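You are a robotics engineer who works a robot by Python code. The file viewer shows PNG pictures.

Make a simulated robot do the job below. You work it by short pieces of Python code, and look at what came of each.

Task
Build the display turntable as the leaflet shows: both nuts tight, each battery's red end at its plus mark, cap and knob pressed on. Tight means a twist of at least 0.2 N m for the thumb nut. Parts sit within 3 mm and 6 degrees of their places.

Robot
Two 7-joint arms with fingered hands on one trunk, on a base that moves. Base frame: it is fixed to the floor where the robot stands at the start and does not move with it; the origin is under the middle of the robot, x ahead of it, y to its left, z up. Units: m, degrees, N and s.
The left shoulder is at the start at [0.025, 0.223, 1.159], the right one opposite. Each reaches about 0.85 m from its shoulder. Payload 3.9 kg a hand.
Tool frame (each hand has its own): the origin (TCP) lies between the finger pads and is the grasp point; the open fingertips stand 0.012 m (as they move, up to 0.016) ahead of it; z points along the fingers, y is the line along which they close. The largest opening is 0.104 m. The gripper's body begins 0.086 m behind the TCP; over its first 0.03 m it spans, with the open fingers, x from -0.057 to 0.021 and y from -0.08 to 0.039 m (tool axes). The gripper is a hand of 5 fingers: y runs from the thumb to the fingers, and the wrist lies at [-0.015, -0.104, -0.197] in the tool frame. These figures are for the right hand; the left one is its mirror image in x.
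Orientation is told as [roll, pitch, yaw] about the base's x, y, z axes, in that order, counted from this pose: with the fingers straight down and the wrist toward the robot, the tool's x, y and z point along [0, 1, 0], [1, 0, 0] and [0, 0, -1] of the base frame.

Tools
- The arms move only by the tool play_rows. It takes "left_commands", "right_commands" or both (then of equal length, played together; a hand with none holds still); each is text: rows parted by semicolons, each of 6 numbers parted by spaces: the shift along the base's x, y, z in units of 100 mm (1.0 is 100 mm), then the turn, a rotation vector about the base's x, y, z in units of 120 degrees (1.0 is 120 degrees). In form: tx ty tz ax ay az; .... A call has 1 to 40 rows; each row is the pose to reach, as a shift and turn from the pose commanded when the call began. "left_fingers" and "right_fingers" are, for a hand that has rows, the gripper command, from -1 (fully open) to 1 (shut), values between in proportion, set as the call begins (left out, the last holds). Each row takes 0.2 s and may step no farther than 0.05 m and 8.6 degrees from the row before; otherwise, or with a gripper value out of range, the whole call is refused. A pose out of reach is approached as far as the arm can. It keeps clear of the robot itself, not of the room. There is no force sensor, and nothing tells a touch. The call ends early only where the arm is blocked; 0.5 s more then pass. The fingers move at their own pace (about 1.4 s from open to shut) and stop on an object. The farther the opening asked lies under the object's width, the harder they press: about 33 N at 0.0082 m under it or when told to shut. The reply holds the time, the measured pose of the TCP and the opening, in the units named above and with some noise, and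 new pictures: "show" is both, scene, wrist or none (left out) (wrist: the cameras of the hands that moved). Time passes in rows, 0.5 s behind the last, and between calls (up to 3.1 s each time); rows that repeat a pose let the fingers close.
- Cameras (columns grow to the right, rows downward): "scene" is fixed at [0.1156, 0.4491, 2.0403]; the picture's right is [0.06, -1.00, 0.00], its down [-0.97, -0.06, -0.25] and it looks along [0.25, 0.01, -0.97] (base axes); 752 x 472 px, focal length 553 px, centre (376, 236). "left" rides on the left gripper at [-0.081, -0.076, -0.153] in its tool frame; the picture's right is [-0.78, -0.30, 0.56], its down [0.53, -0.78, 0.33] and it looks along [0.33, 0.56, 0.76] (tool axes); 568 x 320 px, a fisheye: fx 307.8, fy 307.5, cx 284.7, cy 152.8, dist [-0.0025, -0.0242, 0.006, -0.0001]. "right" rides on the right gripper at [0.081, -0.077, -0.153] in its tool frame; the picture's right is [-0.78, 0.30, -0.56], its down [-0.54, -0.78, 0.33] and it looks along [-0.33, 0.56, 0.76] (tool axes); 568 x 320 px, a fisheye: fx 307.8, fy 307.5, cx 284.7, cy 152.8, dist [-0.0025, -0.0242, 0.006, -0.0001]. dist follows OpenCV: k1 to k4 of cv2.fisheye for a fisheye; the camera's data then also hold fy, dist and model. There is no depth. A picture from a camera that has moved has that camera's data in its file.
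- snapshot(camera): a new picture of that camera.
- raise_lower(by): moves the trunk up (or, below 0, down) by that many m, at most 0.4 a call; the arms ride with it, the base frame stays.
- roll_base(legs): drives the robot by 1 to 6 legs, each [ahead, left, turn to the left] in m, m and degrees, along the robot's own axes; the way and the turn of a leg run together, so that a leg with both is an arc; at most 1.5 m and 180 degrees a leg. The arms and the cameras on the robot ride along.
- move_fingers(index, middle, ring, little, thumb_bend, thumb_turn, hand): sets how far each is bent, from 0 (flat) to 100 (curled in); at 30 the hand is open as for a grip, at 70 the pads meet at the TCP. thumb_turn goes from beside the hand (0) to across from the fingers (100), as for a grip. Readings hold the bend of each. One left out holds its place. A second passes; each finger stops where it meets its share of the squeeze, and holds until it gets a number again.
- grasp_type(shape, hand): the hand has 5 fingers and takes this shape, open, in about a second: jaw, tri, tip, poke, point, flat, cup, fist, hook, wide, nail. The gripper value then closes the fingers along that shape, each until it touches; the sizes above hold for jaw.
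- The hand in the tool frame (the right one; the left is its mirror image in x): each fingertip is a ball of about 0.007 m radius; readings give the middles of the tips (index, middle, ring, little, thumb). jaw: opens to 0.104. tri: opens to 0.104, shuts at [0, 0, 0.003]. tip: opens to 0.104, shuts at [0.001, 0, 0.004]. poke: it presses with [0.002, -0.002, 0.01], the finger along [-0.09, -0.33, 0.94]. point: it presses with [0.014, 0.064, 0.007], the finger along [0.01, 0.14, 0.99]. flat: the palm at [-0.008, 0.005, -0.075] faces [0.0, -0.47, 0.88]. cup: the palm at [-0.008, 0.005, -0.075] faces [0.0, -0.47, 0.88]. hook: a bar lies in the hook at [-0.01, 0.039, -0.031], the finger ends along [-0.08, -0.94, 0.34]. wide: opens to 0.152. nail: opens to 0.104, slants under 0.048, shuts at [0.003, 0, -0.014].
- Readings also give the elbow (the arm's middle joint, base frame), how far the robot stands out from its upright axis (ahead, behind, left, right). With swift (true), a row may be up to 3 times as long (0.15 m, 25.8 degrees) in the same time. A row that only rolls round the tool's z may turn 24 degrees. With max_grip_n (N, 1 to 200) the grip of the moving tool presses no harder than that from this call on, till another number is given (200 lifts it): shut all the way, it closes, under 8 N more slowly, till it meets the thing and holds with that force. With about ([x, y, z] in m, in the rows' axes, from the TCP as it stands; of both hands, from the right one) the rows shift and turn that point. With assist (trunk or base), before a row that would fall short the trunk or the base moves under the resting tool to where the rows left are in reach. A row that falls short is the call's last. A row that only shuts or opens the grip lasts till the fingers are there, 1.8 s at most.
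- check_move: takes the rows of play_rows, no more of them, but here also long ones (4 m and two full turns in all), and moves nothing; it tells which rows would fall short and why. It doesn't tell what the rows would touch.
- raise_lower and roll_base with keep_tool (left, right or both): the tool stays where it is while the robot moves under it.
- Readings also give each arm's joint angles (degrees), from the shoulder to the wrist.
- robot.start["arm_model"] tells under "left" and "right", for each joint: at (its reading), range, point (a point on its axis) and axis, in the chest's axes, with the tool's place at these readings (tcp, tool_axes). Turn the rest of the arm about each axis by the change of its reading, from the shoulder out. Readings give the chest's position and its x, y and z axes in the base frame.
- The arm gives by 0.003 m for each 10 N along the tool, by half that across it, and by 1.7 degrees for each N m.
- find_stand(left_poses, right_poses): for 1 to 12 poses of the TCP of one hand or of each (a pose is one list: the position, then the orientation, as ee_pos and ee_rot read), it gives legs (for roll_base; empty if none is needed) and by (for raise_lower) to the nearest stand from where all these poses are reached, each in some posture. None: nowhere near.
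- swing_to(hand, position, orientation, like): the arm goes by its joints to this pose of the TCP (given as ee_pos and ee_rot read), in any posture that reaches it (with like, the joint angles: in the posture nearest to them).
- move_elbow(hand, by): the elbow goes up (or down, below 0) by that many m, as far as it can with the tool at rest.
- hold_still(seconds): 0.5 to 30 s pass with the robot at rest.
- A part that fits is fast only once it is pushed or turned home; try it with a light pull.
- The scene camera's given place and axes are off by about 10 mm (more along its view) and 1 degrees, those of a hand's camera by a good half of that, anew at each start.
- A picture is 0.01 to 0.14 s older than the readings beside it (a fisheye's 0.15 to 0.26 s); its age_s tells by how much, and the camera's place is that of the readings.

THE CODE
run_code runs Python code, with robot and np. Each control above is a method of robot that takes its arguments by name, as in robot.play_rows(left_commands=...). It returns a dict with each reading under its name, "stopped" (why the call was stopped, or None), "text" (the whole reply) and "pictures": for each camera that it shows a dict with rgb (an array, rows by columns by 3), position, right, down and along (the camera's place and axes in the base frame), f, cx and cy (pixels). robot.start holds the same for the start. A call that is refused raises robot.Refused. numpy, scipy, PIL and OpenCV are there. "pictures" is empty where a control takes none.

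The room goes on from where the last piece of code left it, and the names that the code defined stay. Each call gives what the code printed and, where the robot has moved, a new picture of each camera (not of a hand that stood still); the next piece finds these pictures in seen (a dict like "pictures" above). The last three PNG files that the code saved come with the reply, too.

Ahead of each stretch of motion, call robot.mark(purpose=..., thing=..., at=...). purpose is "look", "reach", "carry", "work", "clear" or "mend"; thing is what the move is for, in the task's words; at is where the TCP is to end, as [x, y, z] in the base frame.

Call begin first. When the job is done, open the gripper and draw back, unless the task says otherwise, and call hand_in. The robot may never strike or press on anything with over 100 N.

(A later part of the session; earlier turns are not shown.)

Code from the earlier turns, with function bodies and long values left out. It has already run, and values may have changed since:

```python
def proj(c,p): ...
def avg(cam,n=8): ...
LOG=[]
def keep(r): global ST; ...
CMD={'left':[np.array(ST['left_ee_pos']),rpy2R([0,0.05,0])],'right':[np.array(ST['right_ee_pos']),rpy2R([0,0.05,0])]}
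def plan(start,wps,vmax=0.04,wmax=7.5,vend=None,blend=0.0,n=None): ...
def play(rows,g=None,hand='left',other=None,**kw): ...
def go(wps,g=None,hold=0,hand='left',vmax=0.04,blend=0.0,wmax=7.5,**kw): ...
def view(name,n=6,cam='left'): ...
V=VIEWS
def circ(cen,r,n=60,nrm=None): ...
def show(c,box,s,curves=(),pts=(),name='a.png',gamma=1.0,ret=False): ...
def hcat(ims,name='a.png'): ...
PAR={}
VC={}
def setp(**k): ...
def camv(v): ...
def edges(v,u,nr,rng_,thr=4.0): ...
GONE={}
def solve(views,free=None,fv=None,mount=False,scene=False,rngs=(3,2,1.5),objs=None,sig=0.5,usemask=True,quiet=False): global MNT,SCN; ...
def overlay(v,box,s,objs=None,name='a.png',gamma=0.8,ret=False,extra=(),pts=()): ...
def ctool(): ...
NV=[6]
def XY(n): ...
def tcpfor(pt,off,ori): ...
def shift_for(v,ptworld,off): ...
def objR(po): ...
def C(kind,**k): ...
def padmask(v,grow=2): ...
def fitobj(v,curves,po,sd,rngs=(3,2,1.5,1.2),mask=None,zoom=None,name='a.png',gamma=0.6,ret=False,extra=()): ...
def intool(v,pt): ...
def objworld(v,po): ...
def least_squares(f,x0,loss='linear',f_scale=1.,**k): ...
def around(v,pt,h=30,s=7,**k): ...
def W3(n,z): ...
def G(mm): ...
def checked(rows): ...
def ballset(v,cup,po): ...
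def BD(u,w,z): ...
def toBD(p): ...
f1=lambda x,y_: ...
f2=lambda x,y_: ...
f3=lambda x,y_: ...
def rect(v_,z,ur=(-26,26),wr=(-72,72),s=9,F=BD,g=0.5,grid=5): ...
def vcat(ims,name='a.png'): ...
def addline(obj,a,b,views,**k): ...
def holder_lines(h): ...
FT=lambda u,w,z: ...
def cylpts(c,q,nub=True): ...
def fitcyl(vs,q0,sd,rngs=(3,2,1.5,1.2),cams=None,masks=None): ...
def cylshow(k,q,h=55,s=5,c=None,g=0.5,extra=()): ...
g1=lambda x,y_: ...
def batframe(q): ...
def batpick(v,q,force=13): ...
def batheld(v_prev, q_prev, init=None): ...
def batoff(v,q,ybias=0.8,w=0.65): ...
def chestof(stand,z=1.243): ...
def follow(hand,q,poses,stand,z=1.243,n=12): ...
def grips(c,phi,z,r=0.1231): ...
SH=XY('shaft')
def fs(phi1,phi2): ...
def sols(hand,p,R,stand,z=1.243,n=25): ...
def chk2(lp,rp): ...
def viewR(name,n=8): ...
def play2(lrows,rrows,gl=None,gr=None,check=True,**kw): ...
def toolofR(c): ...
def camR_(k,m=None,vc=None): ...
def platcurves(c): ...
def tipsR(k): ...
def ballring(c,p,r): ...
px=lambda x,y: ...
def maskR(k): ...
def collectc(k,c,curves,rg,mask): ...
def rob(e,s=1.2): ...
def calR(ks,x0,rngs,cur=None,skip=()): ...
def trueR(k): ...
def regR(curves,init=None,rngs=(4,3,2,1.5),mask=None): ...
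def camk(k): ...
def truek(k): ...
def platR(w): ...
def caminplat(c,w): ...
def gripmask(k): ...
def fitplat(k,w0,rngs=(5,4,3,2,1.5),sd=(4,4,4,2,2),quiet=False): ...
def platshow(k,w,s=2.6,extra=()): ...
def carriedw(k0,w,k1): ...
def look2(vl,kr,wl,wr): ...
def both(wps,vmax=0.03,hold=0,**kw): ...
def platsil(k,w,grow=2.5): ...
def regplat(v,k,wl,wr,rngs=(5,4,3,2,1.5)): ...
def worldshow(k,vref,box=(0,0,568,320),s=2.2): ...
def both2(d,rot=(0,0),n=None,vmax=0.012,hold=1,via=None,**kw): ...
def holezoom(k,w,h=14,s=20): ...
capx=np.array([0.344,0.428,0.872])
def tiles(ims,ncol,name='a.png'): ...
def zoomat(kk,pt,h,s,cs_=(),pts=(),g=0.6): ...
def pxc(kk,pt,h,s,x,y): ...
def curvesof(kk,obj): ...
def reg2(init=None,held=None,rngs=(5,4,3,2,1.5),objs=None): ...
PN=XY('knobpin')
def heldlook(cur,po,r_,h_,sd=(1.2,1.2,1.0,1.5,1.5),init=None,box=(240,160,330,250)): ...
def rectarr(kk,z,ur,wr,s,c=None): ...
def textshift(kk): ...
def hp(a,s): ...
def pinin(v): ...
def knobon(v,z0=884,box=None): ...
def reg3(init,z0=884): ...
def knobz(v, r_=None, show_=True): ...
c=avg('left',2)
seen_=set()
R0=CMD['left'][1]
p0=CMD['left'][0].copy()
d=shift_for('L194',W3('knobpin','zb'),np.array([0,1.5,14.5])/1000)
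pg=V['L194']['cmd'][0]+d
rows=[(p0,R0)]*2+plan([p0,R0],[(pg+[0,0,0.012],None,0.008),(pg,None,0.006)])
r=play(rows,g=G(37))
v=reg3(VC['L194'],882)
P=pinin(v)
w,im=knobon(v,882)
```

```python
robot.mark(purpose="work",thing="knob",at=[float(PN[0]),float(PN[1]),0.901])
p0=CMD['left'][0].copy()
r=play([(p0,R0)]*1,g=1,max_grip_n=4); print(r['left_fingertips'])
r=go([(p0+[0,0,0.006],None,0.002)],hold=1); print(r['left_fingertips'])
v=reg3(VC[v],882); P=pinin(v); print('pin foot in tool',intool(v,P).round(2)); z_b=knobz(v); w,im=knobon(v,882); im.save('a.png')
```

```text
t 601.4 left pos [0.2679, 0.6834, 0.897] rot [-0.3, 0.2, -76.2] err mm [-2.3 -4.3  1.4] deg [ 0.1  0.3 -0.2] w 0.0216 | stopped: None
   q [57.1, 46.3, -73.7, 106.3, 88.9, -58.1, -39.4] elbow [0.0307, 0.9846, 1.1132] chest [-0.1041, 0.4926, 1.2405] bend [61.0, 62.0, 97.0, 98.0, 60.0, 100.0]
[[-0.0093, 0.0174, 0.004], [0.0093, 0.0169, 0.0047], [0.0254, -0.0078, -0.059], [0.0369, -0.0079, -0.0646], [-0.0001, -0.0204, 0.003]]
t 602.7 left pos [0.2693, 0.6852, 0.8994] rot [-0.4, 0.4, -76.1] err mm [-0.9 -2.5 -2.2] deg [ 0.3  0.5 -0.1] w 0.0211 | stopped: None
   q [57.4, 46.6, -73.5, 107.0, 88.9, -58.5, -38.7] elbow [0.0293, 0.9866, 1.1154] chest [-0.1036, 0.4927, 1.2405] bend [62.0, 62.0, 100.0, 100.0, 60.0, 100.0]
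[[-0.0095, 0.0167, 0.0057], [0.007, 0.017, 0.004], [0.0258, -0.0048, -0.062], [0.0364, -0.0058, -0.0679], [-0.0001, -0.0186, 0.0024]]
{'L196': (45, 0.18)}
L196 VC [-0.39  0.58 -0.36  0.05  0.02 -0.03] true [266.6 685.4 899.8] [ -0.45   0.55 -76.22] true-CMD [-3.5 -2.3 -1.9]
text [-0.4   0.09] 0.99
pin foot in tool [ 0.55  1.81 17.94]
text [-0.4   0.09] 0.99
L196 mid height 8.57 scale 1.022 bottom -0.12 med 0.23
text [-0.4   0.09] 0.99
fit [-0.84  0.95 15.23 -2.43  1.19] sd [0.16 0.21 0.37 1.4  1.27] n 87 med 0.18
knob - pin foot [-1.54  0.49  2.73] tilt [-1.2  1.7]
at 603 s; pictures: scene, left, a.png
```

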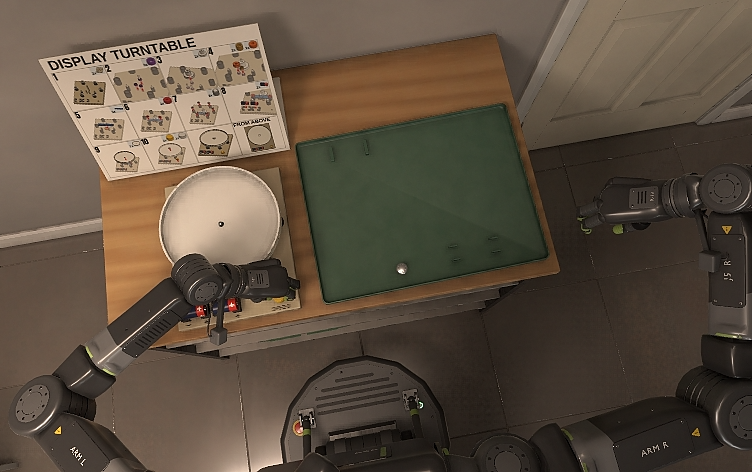

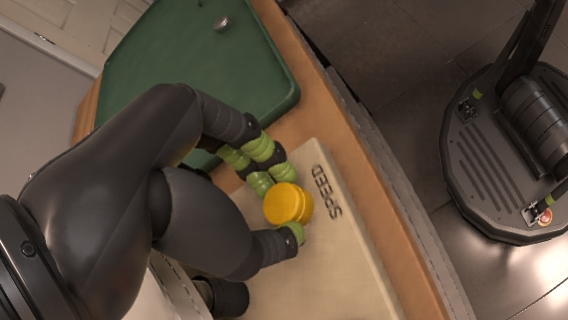

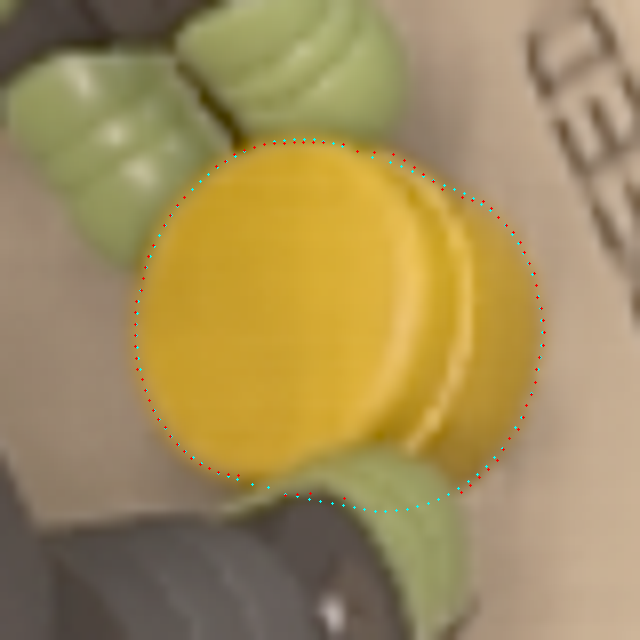

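```python
CP_=XY('cap')
robot.mark(purpose="clear",thing="knob",at=[float(PN[0]),float(PN[1]),0.925])
p0=CMD['left'][0].copy(); pa=p0+[0,0,-0.003]
r=play([(pa,R0)]*2,g=G(38))
robot.mark(purpose="reach",thing="cap",at=[float(CP_[0]),float(CP_[1]),0.857])
hov=tcpfor([CP_[0]+0.003,CP_[1]+0.0025,0.905],[-0.0023,0,0],-76)
rows=plan(CMD['left'],[(pa+[0,0,0.032],None,0.014),(hov+[-0.01,0.04,0.02],-76),(hov,-76,0.02)],vmax=0.045)
r=play(checked(rows))
r=keep(robot.grasp_type(shape='nail',hand='left')); print(r['left_fingertips'])
h2=hov.copy(); h2[2]=0.876
r=go([(h2,None,0.007)],g=G(37),hold=1); print(r['left_fingertips'])
GONE['knobpin']=len(V)
v=reg2(); print('cap in tool',intool(v,W3('cap','zt')).round(2))
hcat([overlay(v,(0,0,568,320),1.7,ret=True,gamma=0.7),around(v,W3('cap',870),34,544/68,objs=['cap'],gamma=0.55)])
```

```text
t 603.6 left pos [0.2677, 0.6844, 0.9001] rot [-0.4, 0.4, -76.1] err mm [-2.5 -3.3  1.5] deg [ 0.3  0.5 -0.1] w 0.03 | stopped: None
   q [57.3, 46.5, -73.5, 106.9, 88.8, -58.4, -38.8] elbow [0.0268, 0.9854, 1.1141] chest [-0.1041, 0.4931, 1.2405] bend [57.0, 58.0, 99.0, 100.0, 58.0, 100.0]
t 606.7 left pos [0.3467, 0.4286, 0.9051] rot [-0.5, 0.3, -76.2] err mm [-3.  -2.6  0.1] deg [ 0.2  0.6 -0.2] w 0.0401 | stopped: None
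   q [63.9, 3.2, -79.8, 79.6, 74.4, -57.9, -19.3] elbow [0.1675, 0.7872, 1.0965] chest [-0.1046, 0.4924, 1.2403] bend [55.0, 55.0, 95.0, 96.0, 54.0, 100.0]
[[-0.0007, 0.0541, 0.004], [0.0085, -0.0034, -0.0445], [0.0252, -0.0071, -0.0557], [0.0363, -0.0081, -0.0627], [-0.0006, -0.0585, 0.0023]]
t 609.6 left pos [0.3459, 0.4268, 0.8762] rot [-0.4, 0.3, -76.2] err mm [-3.8 -4.4  0.2] deg [ 0.2  0.5 -0.2] w 0.0391 | stopped: None
   q [61.2, 2.5, -80.9, 76.9, 73.2, -55.4, -21.7] elbow [0.1635, 0.7831, 1.084] chest [-0.1046, 0.4924, 1.2403] bend [66.0, 93.0, 95.0, 97.0, 43.0, 100.0]
[[-0.002, 0.0264, -0.0141], [0.0091, -0.0045, -0.047], [0.0252, -0.0071, -0.0557], [0.0368, -0.0085, -0.0616], [-0.0009, -0.0281, -0.0151]]
{'L197': (71, 0.41)}
L197 VC [ 0.37 -0.23 -0.87  0.03  0.05  0.  ] true [346.1 427.4 873.7] [ -0.51   0.41 -76.12] true-CMD [-3.6 -3.9 -2.3]
cap in tool [-1.29 -1.1   9.8 ]
at 610 s; pictures: scene, left, a.png
```

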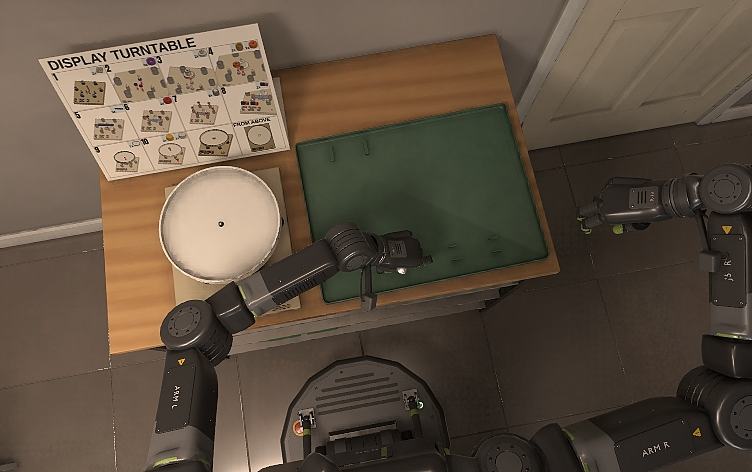

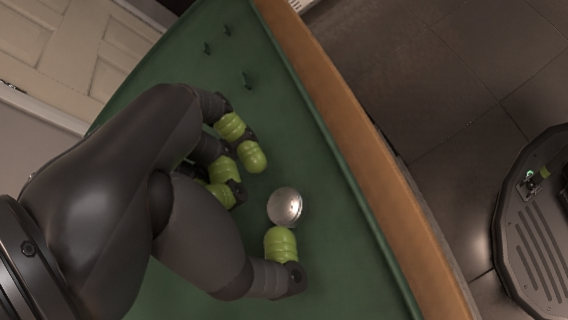

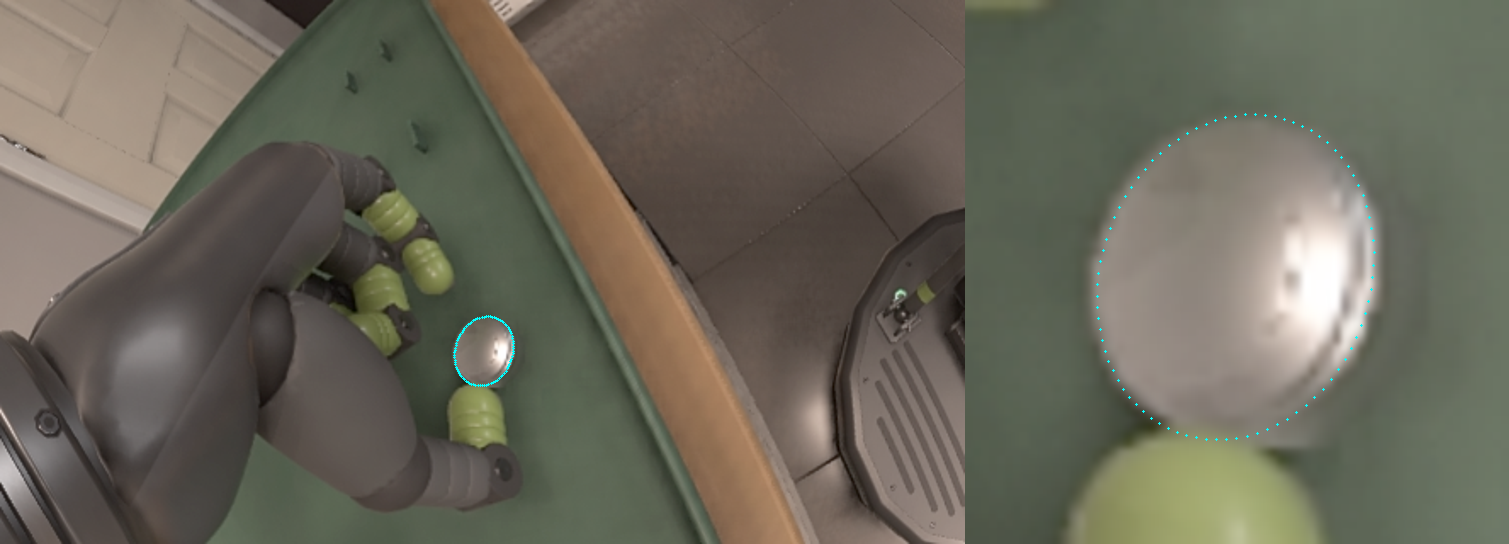

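```python
p0=CMD['left'][0].copy(); dxy=R0@np.array([1.2,0,0])/1000; pe=p0+dxy; pe[2]=0.8557
r=go([(np.r_[pe[:2],0.868],None,0.006),(pe,None,0.004)],hold=1); print(r['left_fingertips'])
CAPC=[C('circle',z=8.5,r=12.3,part='near',w=1),C('circle',z=8.5,r=12.3,part='far',w=1)]
v='L%d'%NV[0]; NV[0]+=1; view(v,8); VC[v]=np.zeros(6); print('nominal',intool(v,W3('cap','zt')).round(2))
po,im=fitobj(v,CAPC,[-2,-0.5,-7.4,0,0],[2,2,0.3,.3,.3],mask=padmask(v),zoom=((225,150,315,240),7),ret=True,gamma=0.55,rngs=(4,3,2,1.5)); im.save('a.png')
```

```text
t 611.3 left pos [0.3467, 0.4272, 0.8583] rot [-0.4, 0.1, -76.1] err mm [-4.1 -4.3  2.6] deg [ 0.   0.4 -0.1] w 0.0378 | stopped: None
   q [60.2, 2.1, -82.4, 74.7, 73.5, -53.1, -23.4] elbow [0.1622, 0.7813, 1.0767] chest [-0.1048, 0.4925, 1.2405] bend [67.0, 93.0, 95.0, 97.0, 45.0, 100.0]
[[-0.002, 0.0264, -0.0141], [0.0091, -0.0045, -0.047], [0.0252, -0.0071, -0.0557], [0.0368, -0.0085, -0.0616], [-0.0004, -0.0265, -0.0153]]
nominal [-1.84 -1.53 -8.32]
fit [-1.2  -1.14 -7.78 -0.67  0.65] sd [0.17 0.17 0.26 0.27 0.27] n 85 med 0.42
at 611 s; pictures: scene, left, a.png
```

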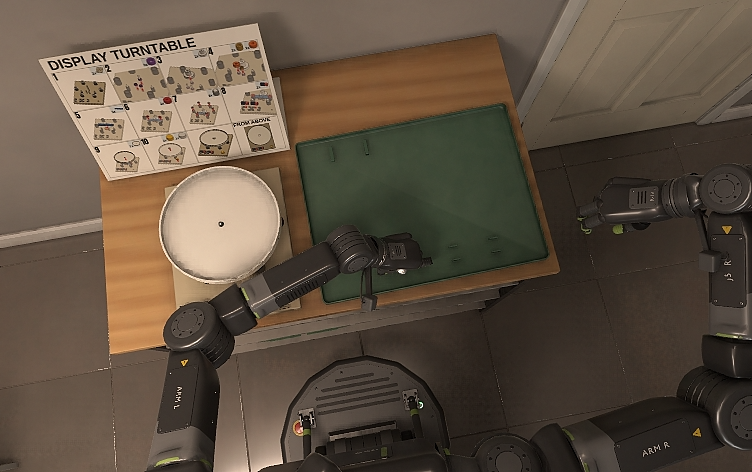

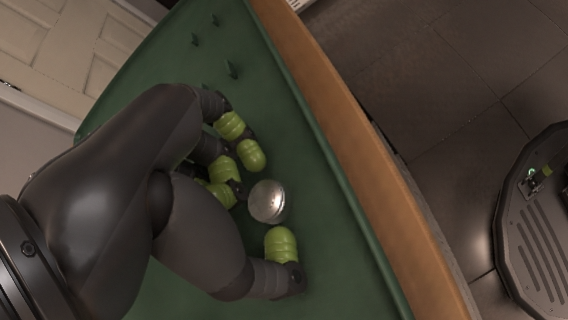

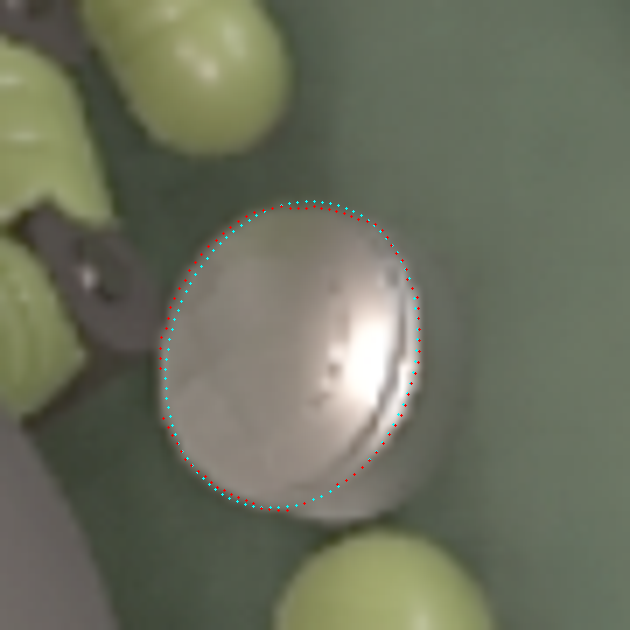

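```python
p0=CMD['left'][0].copy()
r=play([(p0+[0,0,0.0005],R0)],g=1,max_grip_n=5); print(r['left_fingertips'])
GONE['cap']=len(V)
assert 0.017<r['left_gripper_width']<0.028
va='L%d'%NV[0]; NV[0]+=1; view(va,8); VC[va]=np.zeros(6)
poa,ima=fitobj(va,CAPC,[-1.2,-0.5,-7.6,0,0],[2,2,0.3,.5,.5],mask=padmask(va),zoom=((225,150,315,240),7),ret=True,gamma=0.55,rngs=(4,3,2,1.5))
robot.mark(purpose="carry",thing="cap",at=[float(SH[0]),float(SH[1]),0.932])
r=play([(p0+[0,0,0.008*i],R0) for i in (1,2,3)]+[(p0+[0,0,0.028],R0)]); print(r['left_fingertips'])
v='L%d'%NV[0]; NV[0]+=1; view(v,8); VC[v]=np.zeros(6)
po,im=fitobj(v,CAPC,poa,[1,1,1,3,3],mask=padmask(v),zoom=((225,150,315,240),7),ret=True,gamma=0.55,rngs=(4,3,2,1.5)); hcat([ima,im])
```

```text
t 612.9 left pos [0.347, 0.4288, 0.8573] rot [-0.4, 0.1, -76.1] err mm [-3.8 -2.7  1.1] deg [ 0.   0.4 -0.1] w 0.019 | stopped: None
   q [60.2, 2.3, -82.3, 74.7, 73.6, -53.2, -23.6] elbow [0.1576, 0.7815, 1.0793] chest [-0.1048, 0.4925, 1.2405] bend [73.0, 96.0, 98.0, 99.0, 50.0, 100.0]
[[-0.0033, 0.0162, -0.0146], [0.0091, -0.0044, -0.0521], [0.025, -0.0067, -0.0603], [0.0361, -0.0076, -0.067], [-0.0031, -0.018, -0.0143]]
fit [-1.64  0.66 -8.03 -1.18  1.73] sd [0.2  0.19 0.27 0.43 0.37] n 49 med 0.32
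t 614.2 left pos [0.3486, 0.4284, 0.8842] rot [-0.5, 0.3, -76.2] err mm [-2.2 -3.1  0.5] deg [ 0.2  0.6 -0.2] w 0.0186 | stopped: None
   q [62.4, 2.7, -80.9, 77.1, 74.2, -55.9, -21.5] elbow [0.1656, 0.7836, 1.0889] chest [-0.1046, 0.4924, 1.2405] bend [72.0, 100.0, 100.0, 100.0, 50.0, 100.0]
[[-0.0033, 0.0162, -0.0146], [0.0089, -0.003, -0.0565], [0.0251, -0.0062, -0.0642], [0.0372, -0.0063, -0.0694], [-0.0031, -0.018, -0.0143]]
fit [-2.17  1.24 -7.76 -2.09  1.71] sd [0.45 0.36 0.61 0.75 0.69] n 54 med 0.11
at 614 s; pictures: scene, left, a.png
```

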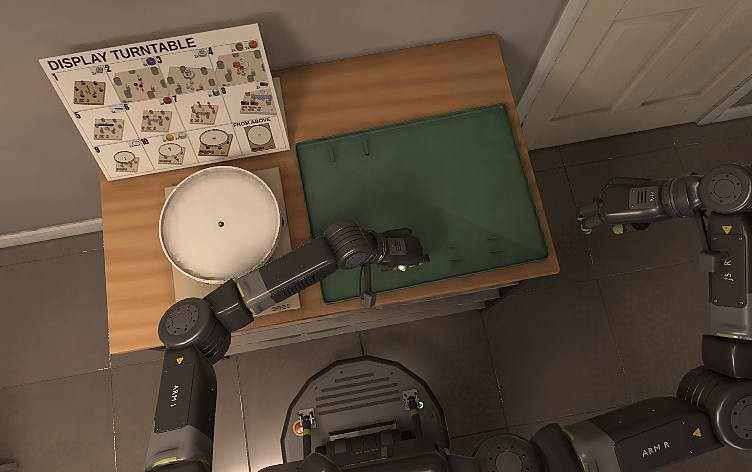

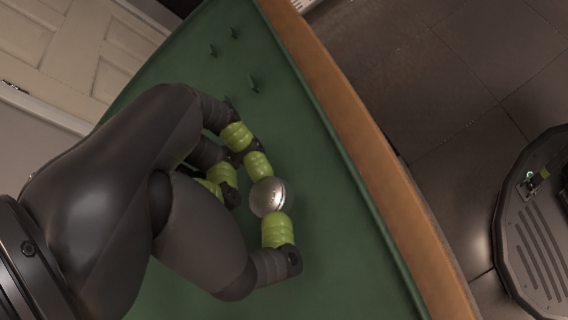

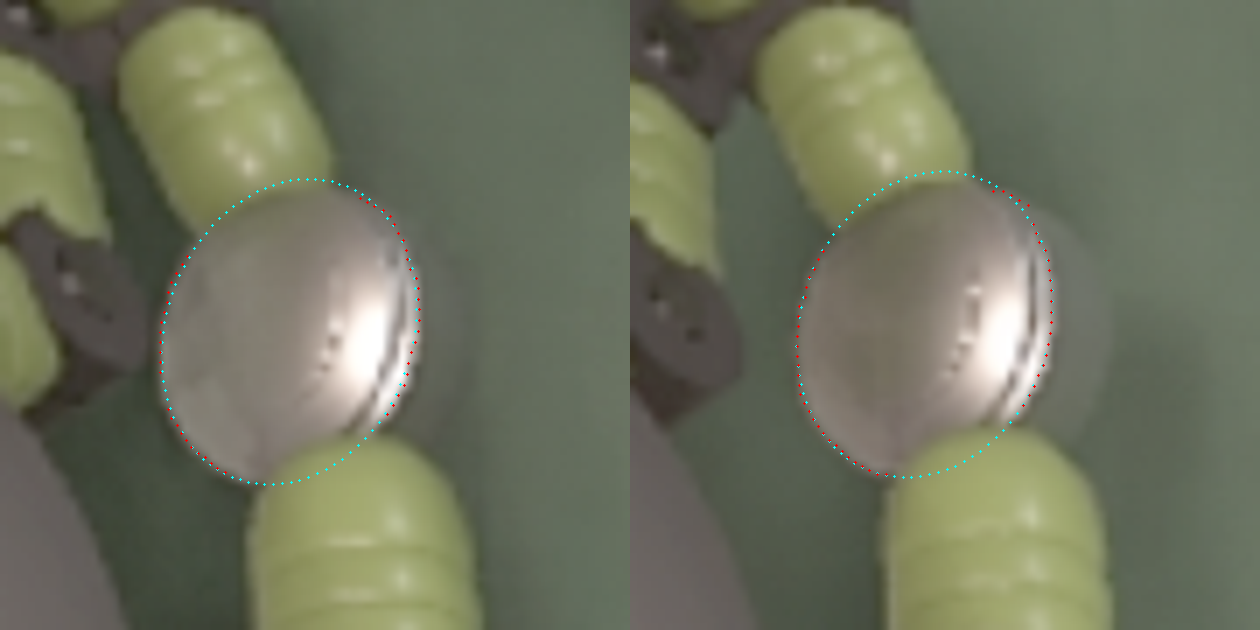

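```python
p0=CMD['left'][0].copy(); pe=tcpfor([SH[0]+0.003,SH[1]+0.002,0.9655],[-0.0028,0,-0.0076],-76); print(pe)
rows=plan(CMD['left'],[(p0+[0,0.03,0.05],None,0.03),((0.385,0.60,0.98),-76),(pe+[0,-0.015,0.02],-76,0.035),(pe,-76,0.01)],vmax=0.04); rows+=[rows[-1]]
r=play(checked(rows)); print(r['left_fingertips'])
v=reg2(held=([-2.5,0.3,-7.7,0,0],14,15))
hcat([overlay(v,(100,0,568,320),2,ret=True,gamma=0.8),show(camv(v),(225,150,325,250),6.4,curvesof(v,'shaft'),gamma=0.9,ret=True)])
```

```text
[0.4098 0.8144 0.9579]
t 617.8 left pos [0.4078, 0.8115, 0.9585] rot [-0.4, 0.2, -76.2] err mm [-2.  -2.9  0.6] deg [ 0.1  0.4 -0.2] w 0.0186 | stopped: None
   q [68.8, 35.0, -63.8, 63.0, 102.5, -79.3, -68.6] elbow [0.0964, 0.9516, 1.1456] chest [-0.1032, 0.4924, 1.2402] bend [72.0, 100.0, 100.0, 100.0, 50.0, 100.0]
[[-0.0033, 0.0162, -0.0146], [0.0089, -0.003, -0.0565], [0.0251, -0.0062, -0.0642], [0.0372, -0.0063, -0.0694], [-0.0031, -0.018, -0.0143]]
{'L201': (212, 0.25)}
L201 VC [ 1.02  1.59  0.51 -0.02 -0.02  0.05] true [407.3 813.1 958.4] [ -0.31   0.31 -76.23] true-CMD [-2.5 -1.3  0.5]
at 618 s; pictures: scene, left, a.png
```

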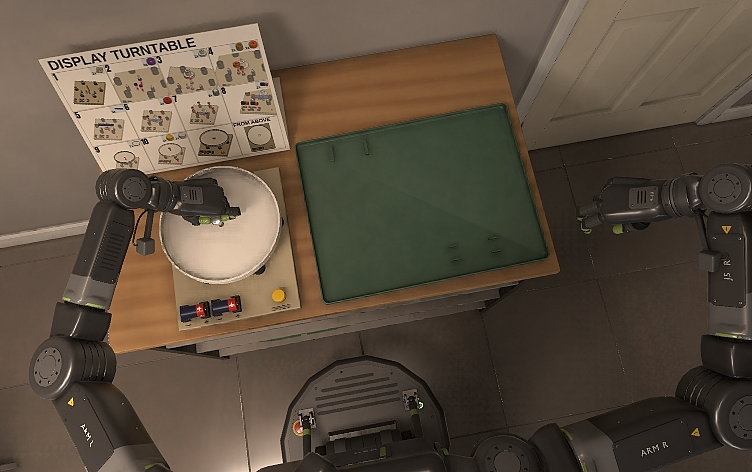

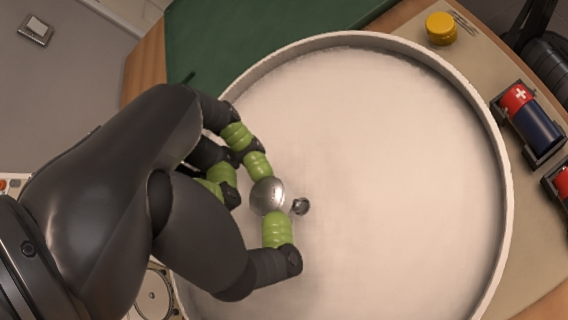

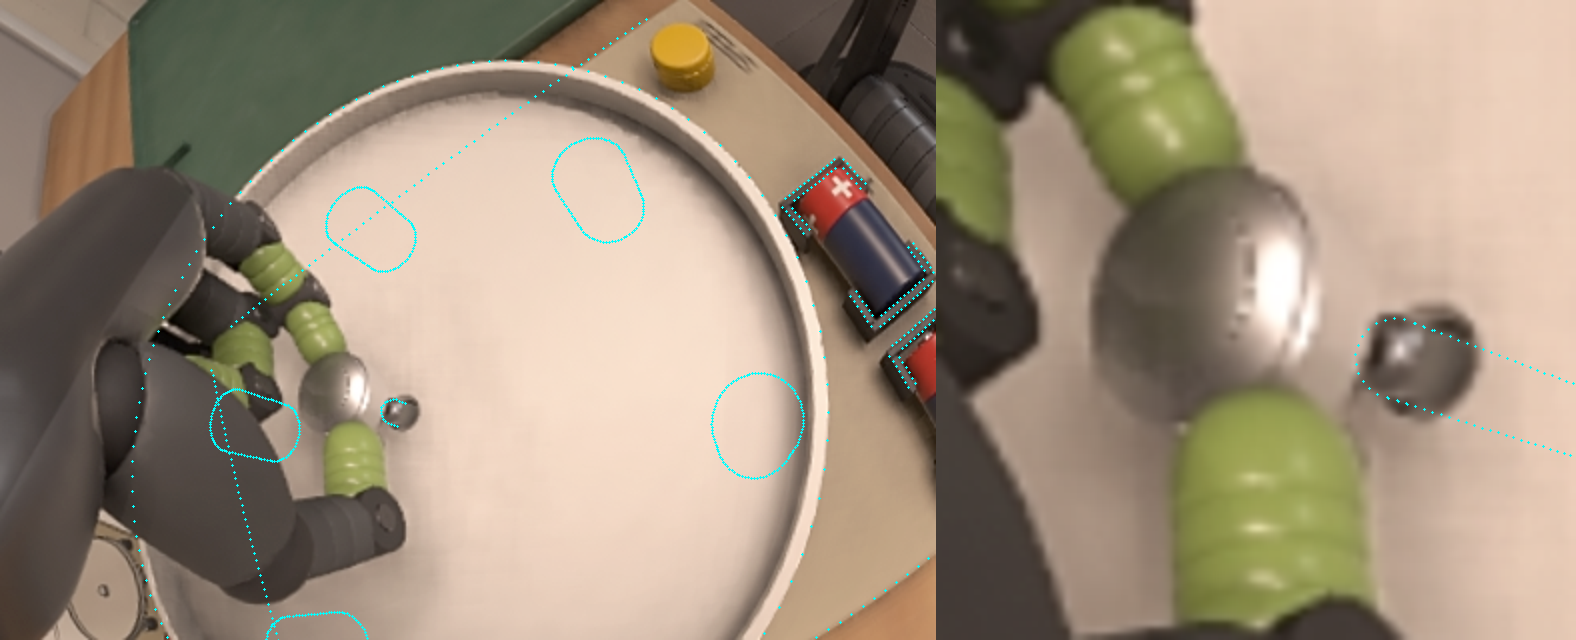

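```python
def capcurves(c,cen,Ro,sh,n=40):
    """sh: a (dome radius), b (dome height), h (dome centre height), r (ring radius), hr (ring height); returns [(P,T,w)] in the camera's world (m)"""
    a,b,h,r_,hr=sh; cp=Ro.T@(c['position']*1000-cen); out=[]
    S=np.array([a,a,b]); q=(cp-[0,0,h])/S; D=np.linalg.norm(q); q/=D; e1=np.cross(q,[0,0,1.]); e1/=np.linalg.norm(e1); e2=np.cross(e1,q)
    t=np.linspace(0.05,np.pi-0.05,n); k_=np.sqrt(1-1/D**2)
    P=(q/D+k_*(np.outer(np.cos(t),e1)+np.outer(np.sin(t),e2)))*S+[0,0,h]; T=(np.outer(-np.sin(t),e1)+np.outer(np.cos(t),e2))*S; out.append((P,T,1.))
    az=np.arctan2(cp[1],cp[0]); al=np.arccos(r_/np.hypot(*cp[:2])); t=np.linspace(az-al+.1,az+al-.1,n)
    for z_,w_ in ((0,0.8),(hr,0.35)): out.append((np.c_[r_*np.cos(t),r_*np.sin(t),np.full(n,z_)],np.c_[-np.sin(t),np.cos(t),0*t],w_))
    P=np.concatenate([o[0] for o in out])@Ro.T+cen; T=np.concatenate([o[1] for o in out])@Ro.T; W_=np.concatenate([np.full(len(o[0]),o[2]) for o in out])
    return P/1000,T/np.linalg.norm(T,axis=1)[:,None],W_
def edgeobs(kk,c,P,T,W_,rg,m,thr=1.2):
    u=proj(c,P); t2=proj(c,P+T*1e-4)-u; t2/=np.linalg.norm(t2,axis=1)[:,None]; nr=np.c_[t2[:,1],-t2[:,0]]
    ok=(u[:,0]>3)&(u[:,0]<564)&(u[:,1]>3)&(u[:,1]<316); ok[ok]&=m[u[ok,1].round().astype(int),u[ok,0].round().astype(int)]==0
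    off,good,g=edges(kk,u[ok],nr[ok],rg,thr); idx=np.where(ok)[0][good]
    return idx,nr[idx],u[idx]+off[good,None]*nr[idx],np.clip(g[good]/10,.4,1)*W_[idx]
cvs=['L66','L65','L163','L50','L26','L25','L44','L160']
x=np.array([344.45,428.2,11.9,4.5,9.0,12.1,8.5]); x0=x.copy()
for rg in (2.5,2,1.5,1.2):
    D={kk:edgeobs(kk,camv(kk),*capcurves(camv(kk),np.r_[x[:2],863.9],np.eye(3),x[2:]),rg,np.zeros((320,568),np.uint8)) for kk in cvs}
    f=lambda z:np.concatenate([rob(((proj(camv(kk),capcurves(camv(kk),np.r_[z[:2],863.9],np.eye(3),z[2:])[0][i])-tg)*n_).sum(1)*np.sqrt(w_)/0.4) for kk,(i,n_,tg,w_) in D.items()]+[(z-x0)/np.array([2,2,1,2,1.5,1,1.5])])
    x=least_squares(f,x).x
print(x.round(2)); CSH=x[2:].copy(); CXY=x[:2].copy()
tiles([zoomat(kk,capx,30,5.7,[capcurves(camv(kk),np.r_[CXY,863.9],np.eye(3),CSH)[0]],g=0.45) for kk in cvs],4)
def fitcap(kk,po0,sd,rngs=(3,2,1.5,1.2),s=7,g=0.55,wb=1.):
    c=ctool(); c=dict(c); c['rgb']=V[kk]['rgb']; po=np.array(po0,float); m=padmask(kk,2)
    cur=lambda z:capcurves(c,z[:3],objR(z),CSH)
    for rg in rngs:
        i,n_,tg,w_=edgeobs(kk,c,*cur(po),rg,m)
        s_=least_squares(lambda z:np.r_[rob(((proj(c,cur(z)[0][i])-tg)*n_).sum(1)*np.sqrt(w_)/0.4),(z-po0)/np.array(sd)],po); po=s_.x
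    print(kk,'cap',po.round(2),'sd',np.sqrt(np.diag(np.linalg.pinv(s_.jac.T@s_.jac))).round(2),'n',len(i)); u=proj(c,po[:3]/1000+[0,0,-0.006])
    return po,show(c,(u[0]-32,u[1]-32,u[0]+32,u[1]+32),s,[cur(po)[0],(tg,(255,0,0))],gamma=g,ret=True)
ims=[]
for kk,p_,sd_ in (('L198',[-1.2,-1.1,-7.7,0,0],[2,2,.4,.3,.3]),('L199',[-2,0,-7.7,0,0],[2,2,.4,.5,.5]),('L200',[-2.3,0,-7.7,0,0],[2,2,.6,3,3]),('L201',[-2.3,0,-7.7,0,0],[2,2,.6,3,3])):
    ims.append(fitcap(kk,p_,sd_,s=5.4,g=0.5 if kk<'L201' else 1.3)[1])
tiles(ims,4,'b.png')
```

```text
[344.57 428.17  11.67   2.53   9.52  12.24   7.87]
L198 cap [-1.27 -1.28 -8.15 -0.2   0.22] sd [0.19 0.18 0.28 0.27 0.27] n 95
L199 cap [-1.91  0.13 -8.3  -0.2   0.36] sd [0.23 0.22 0.33 0.45 0.4 ] n 57
L200 cap [-2.41  0.49 -7.93  0.55  0.13] sd [0.28 0.29 0.41 1.   0.69] n 70
L201 cap [-2.59  0.39 -7.91  0.92 -1.1 ] sd [0.3  0.29 0.42 0.92 0.73] n 73
at 618 s; pictures: a.png, b.png
```

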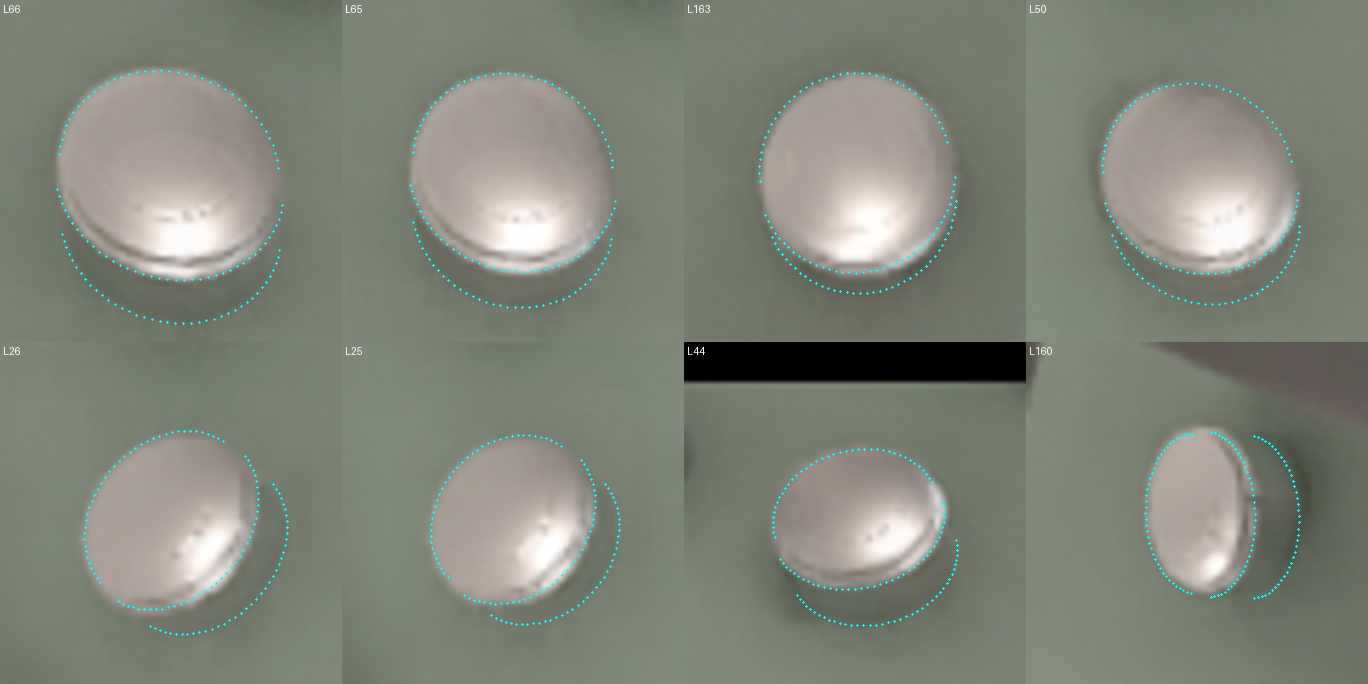

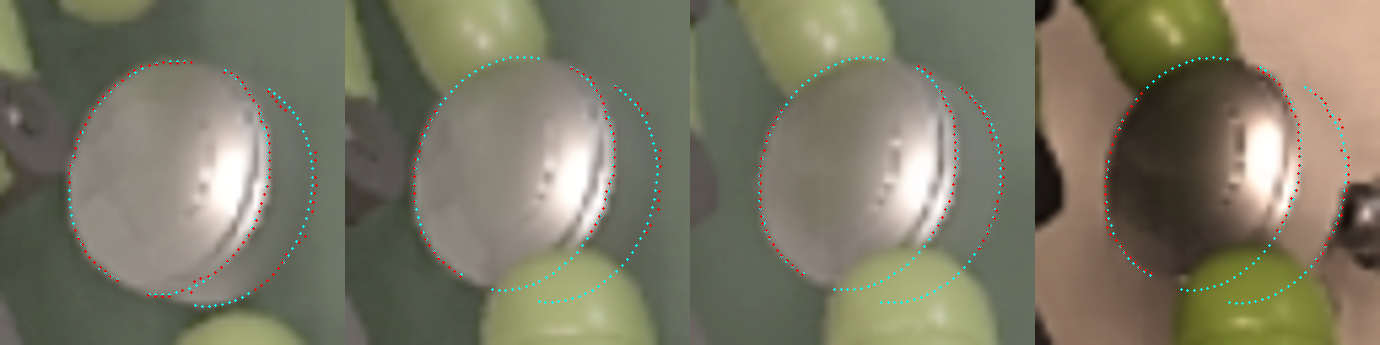

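```python
c=camv(v); top=W3('shaft',945); ring=circ(top,0.004,40,nrm=top-c['position'])
u=proj(c,W3('shaft',942)); tiles([show(c,(u[0]-16,u[1]-16,u[0]+16,u[1]+16),18,[ring,(circ(W3('shaft',939.5),0.0052,40),(255,255,0))],gamma=0.8,ret=True)],1,'b.png')
poc=np.array([-2.8,0.1,-8.4,0.5,-0.5]); w=objworld(v,poc); d=np.r_[SH*1000,952.0]-w[0]; print(w,d); d[:2]*=0.9
p1=CMD['left'][0]+d/1000
r=go([(p1+[0,0,0.004],None,0.004),(p1,None,0.003)],hold=1); print(r['left_fingertips'])
v=reg2(init=VC[v],held=(poc,14,15)); po2,im=fitcap(v,poc,[1,1,.5,2,2],g=1.2); w=objworld(v,poc); print('shaft - cap',(W3('shaft',949)*1000-w[0]).round(2),w[1])
hcat([im,overlay(v,(100,0,568,320),1.4,ret=True,gamma=0.8)])
```

```text
(array([404.6933, 812.3523, 966.8102]), array([ 0.9827, -0.5893])) [ -0.5785  -0.6246 -14.8102]
t 619.4 left pos [0.4063, 0.811, 0.9441] rot [-0.5, 0.3, -76.1] err mm [-3.  -2.8  1. ] deg [ 0.2  0.6 -0.1] w 0.0186 | stopped: None
   q [67.5, 34.5, -63.8, 62.2, 102.0, -78.3, -69.6] elbow [0.0985, 0.9494, 1.1377] chest [-0.1031, 0.4922, 1.2402] bend [72.0, 100.0, 100.0, 100.0, 50.0, 100.0]
[[-0.0033, 0.0162, -0.0146], [0.0089, -0.003, -0.0565], [0.0251, -0.0062, -0.0642], [0.0372, -0.0063, -0.0694], [-0.0031, -0.018, -0.0143]]
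{'L202': (142, 0.38)}
L202 VC [-0.05  1.33  2.22 -0.09 -0.07 -0.35] true [406.8 813.  944.6] [ -0.35   0.34 -76.54] true-CMD [-2.5 -0.9  1.5]
L202 cap [-2.74  0.22 -8.24  0.67 -1.31] sd [0.26 0.26 0.36 0.84 0.65] n 76
shaft - cap [-0.03 -0.46 -3.98] [ 1.0261 -0.6217]
at 619 s; pictures: scene, left, b.png, a.png
```

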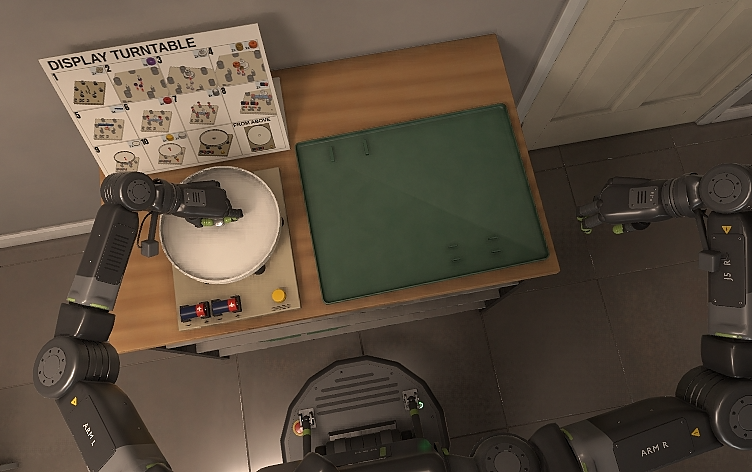

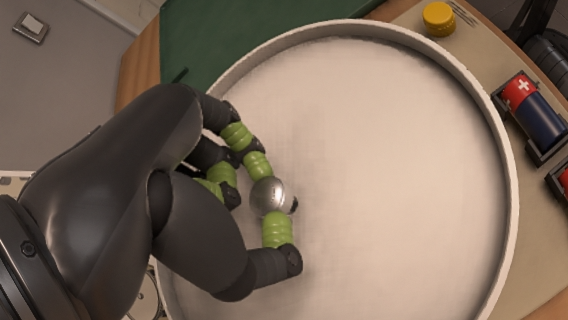

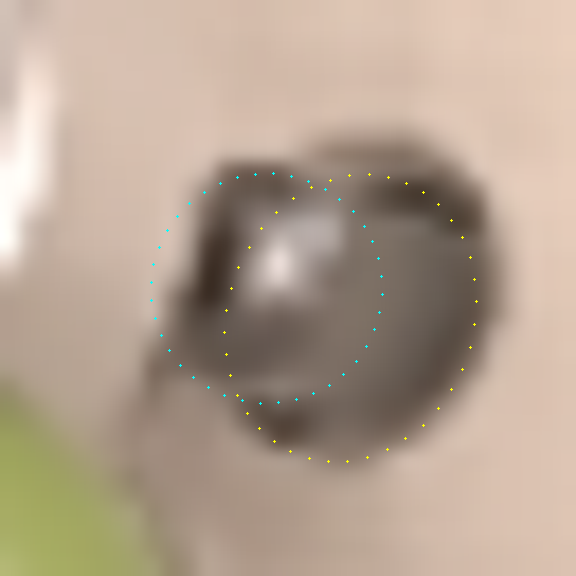

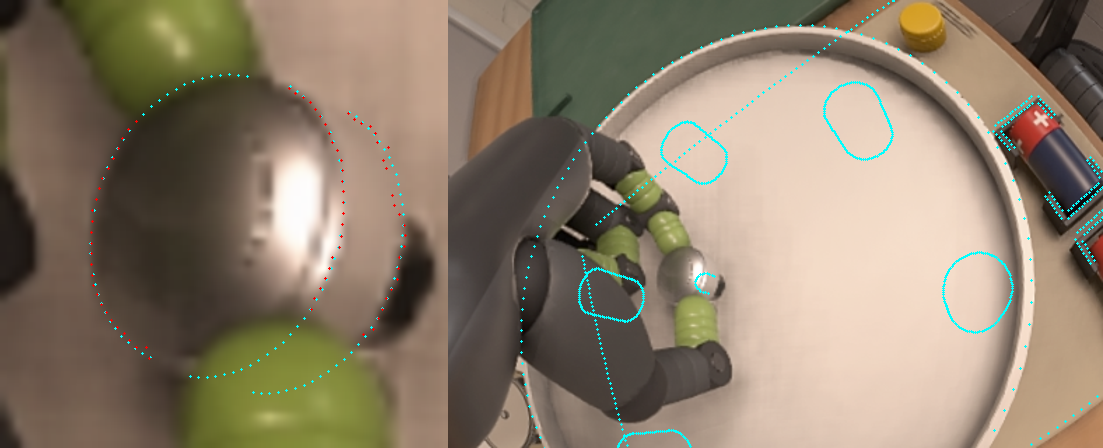

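```python
setp(ph_r=5.6,ph_z=939.5)
for init in (VC['L201'],np.zeros(6),np.array([1,1.5,1.5,0,0,0.]),np.array([0,1,0.5,0,0,0.])):
    VC[v]=np.array(init,float); solve([v],free=[],rngs=(3,2,1.5,1.2),objs=['pseat','base']); w=objworld(v,poc); print(VC[v].round(2),(W3('shaft',949)*1000-w[0]).round(2))
ims=[]
for kk in ('L201',v):
    c=camv(kk); u=proj(c,W3('shaft',940)); ims.append(show(c,(u[0]-18,u[1]-18,u[0]+18,u[1]+18),16,[(circ(W3('shaft',939.5),0.0056,40),(255,255,0))],gamma=0.8,ret=True))
hcat(ims); overlay(v,(180,0,568,320),3,gamma=0.8,name='b.png',objs=['pseat','base','hL','hR'])
```

```text
{'L202': (72, 0.19)}
[ 0.42 -0.24  1.64 -0.05 -0.04  0.07] [-0.52  1.13 -3.4 ]
{'L202': (73, 0.19)}
[ 0.41 -0.26  1.61 -0.05 -0.05  0.08] [-0.51  1.15 -3.37]
{'L202': (72, 0.19)}
[ 0.42 -0.23  1.64 -0.05 -0.04  0.07] [-0.52  1.12 -3.4 ]
{'L202': (73, 0.19)}
[ 0.41 -0.26  1.61 -0.05 -0.05  0.08] [-0.51  1.15 -3.37]
at 619 s; pictures: a.png, b.png
```

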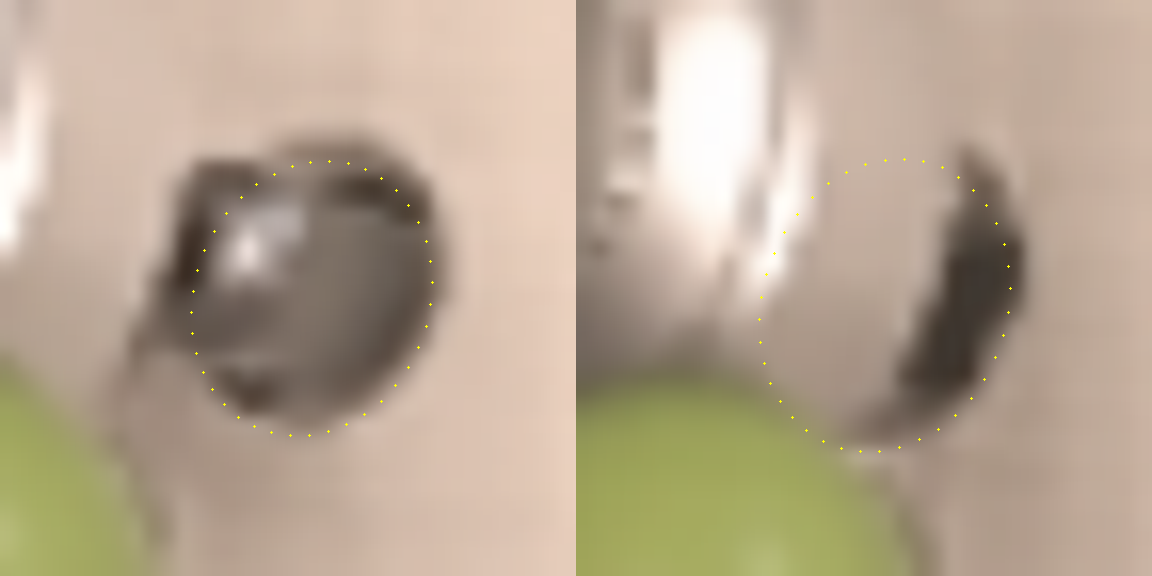

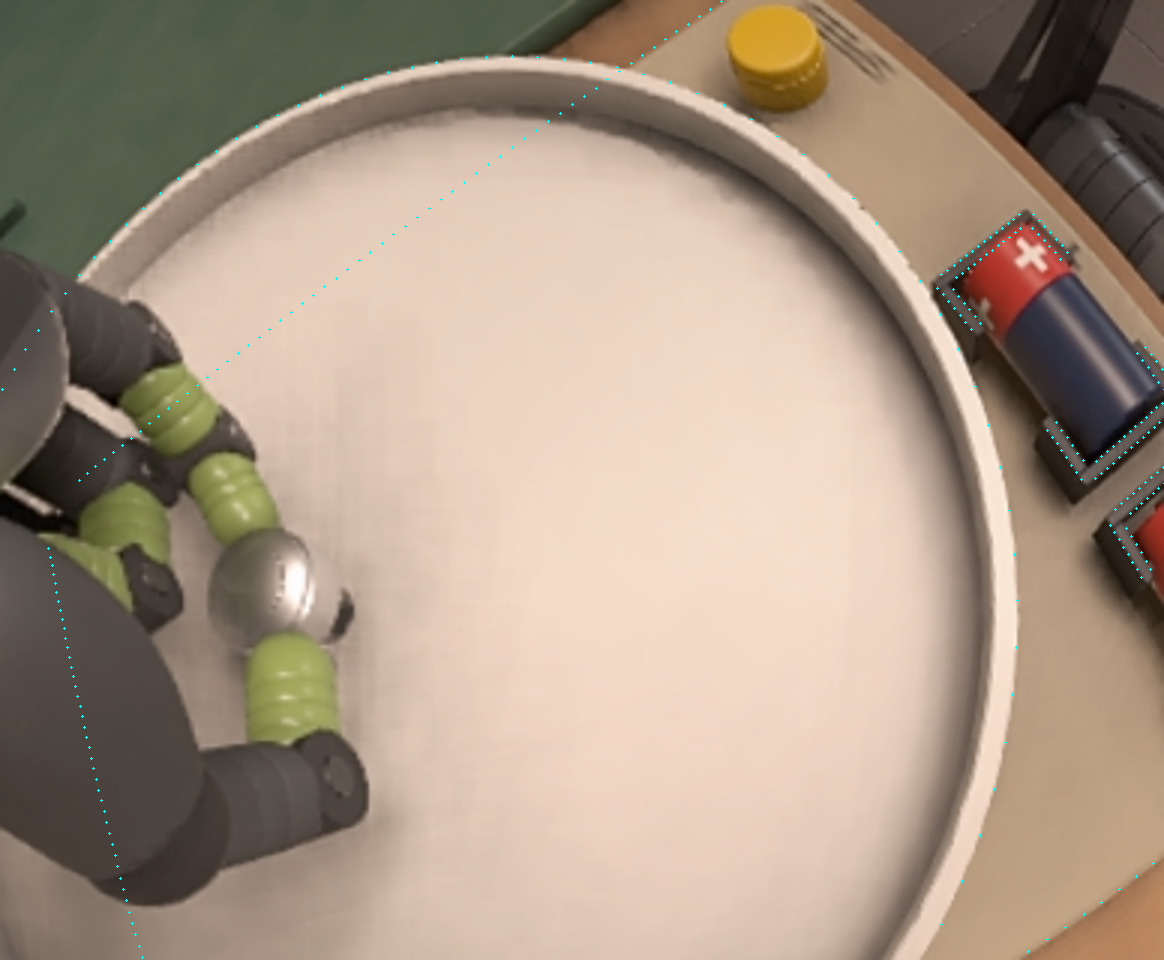

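```python
p0=CMD['left'][0].copy(); d=np.array([-0.4,0.7,0])/1000
r=go([(p0+d+[0,0,-0.002],None,0.0015),(p0+d+[0,0,-0.0105],None,0.0025)],hold=1); print(r['left_fingertips'])
def regcap(init):
    v=reg2(init=init,held=(poc,14,15),objs=['pseat','base'],rngs=(5,4,3,2,1.5,1.2)); return v
v=regcap(VC[v]*0.5); po2,im=fitcap(v,poc,[1.5,1.5,1.5,4,4],g=1.0); w=objworld(v,po2); print('cap',w,'shaft',SH*1000)
hcat([im,overlay(v,(100,0,568,320),1.4,ret=True,gamma=0.8,objs=['pseat','base','hL','hR'])])
```

```text
t 621.5 left pos [0.4064, 0.8105, 0.9341] rot [-0.4, 0.2, -76.2] err mm [-2.5 -4.   1.5] deg [ 0.1  0.4 -0.2] w 0.0192 | stopped: None
   q [66.5, 34.4, -63.8, 61.8, 101.7, -77.6, -70.4] elbow [0.0921, 0.946, 1.1326] chest [-0.1029, 0.4921, 1.2402] bend [73.0, 100.0, 100.0, 100.0, 50.0, 100.0]
[[-0.0033, 0.0162, -0.0146], [0.0089, -0.003, -0.0565], [0.0247, -0.005, -0.0649], [0.0372, -0.0063, -0.0694], [-0.0031, -0.018, -0.0143]]
{'L203': (66, 0.19)}
L203 VC [ 1.09  1.16  0.24 -0.03 -0.07  0.05] true [406.5 812.1 932.7] [ -0.36   0.42 -76.16] true-CMD [-2.4 -2.4  0.1]
L203 cap [-3.33 -0.83 -9.21 -0.39 -1.11] sd [0.29 0.34 0.47 0.96 0.67] n 78
cap (array([403.1706, 812.0726, 941.9545]), array([1.435 , 0.3234])) shaft [404.1148 811.7277]
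at 622 s; pictures: scene, left, a.png
```

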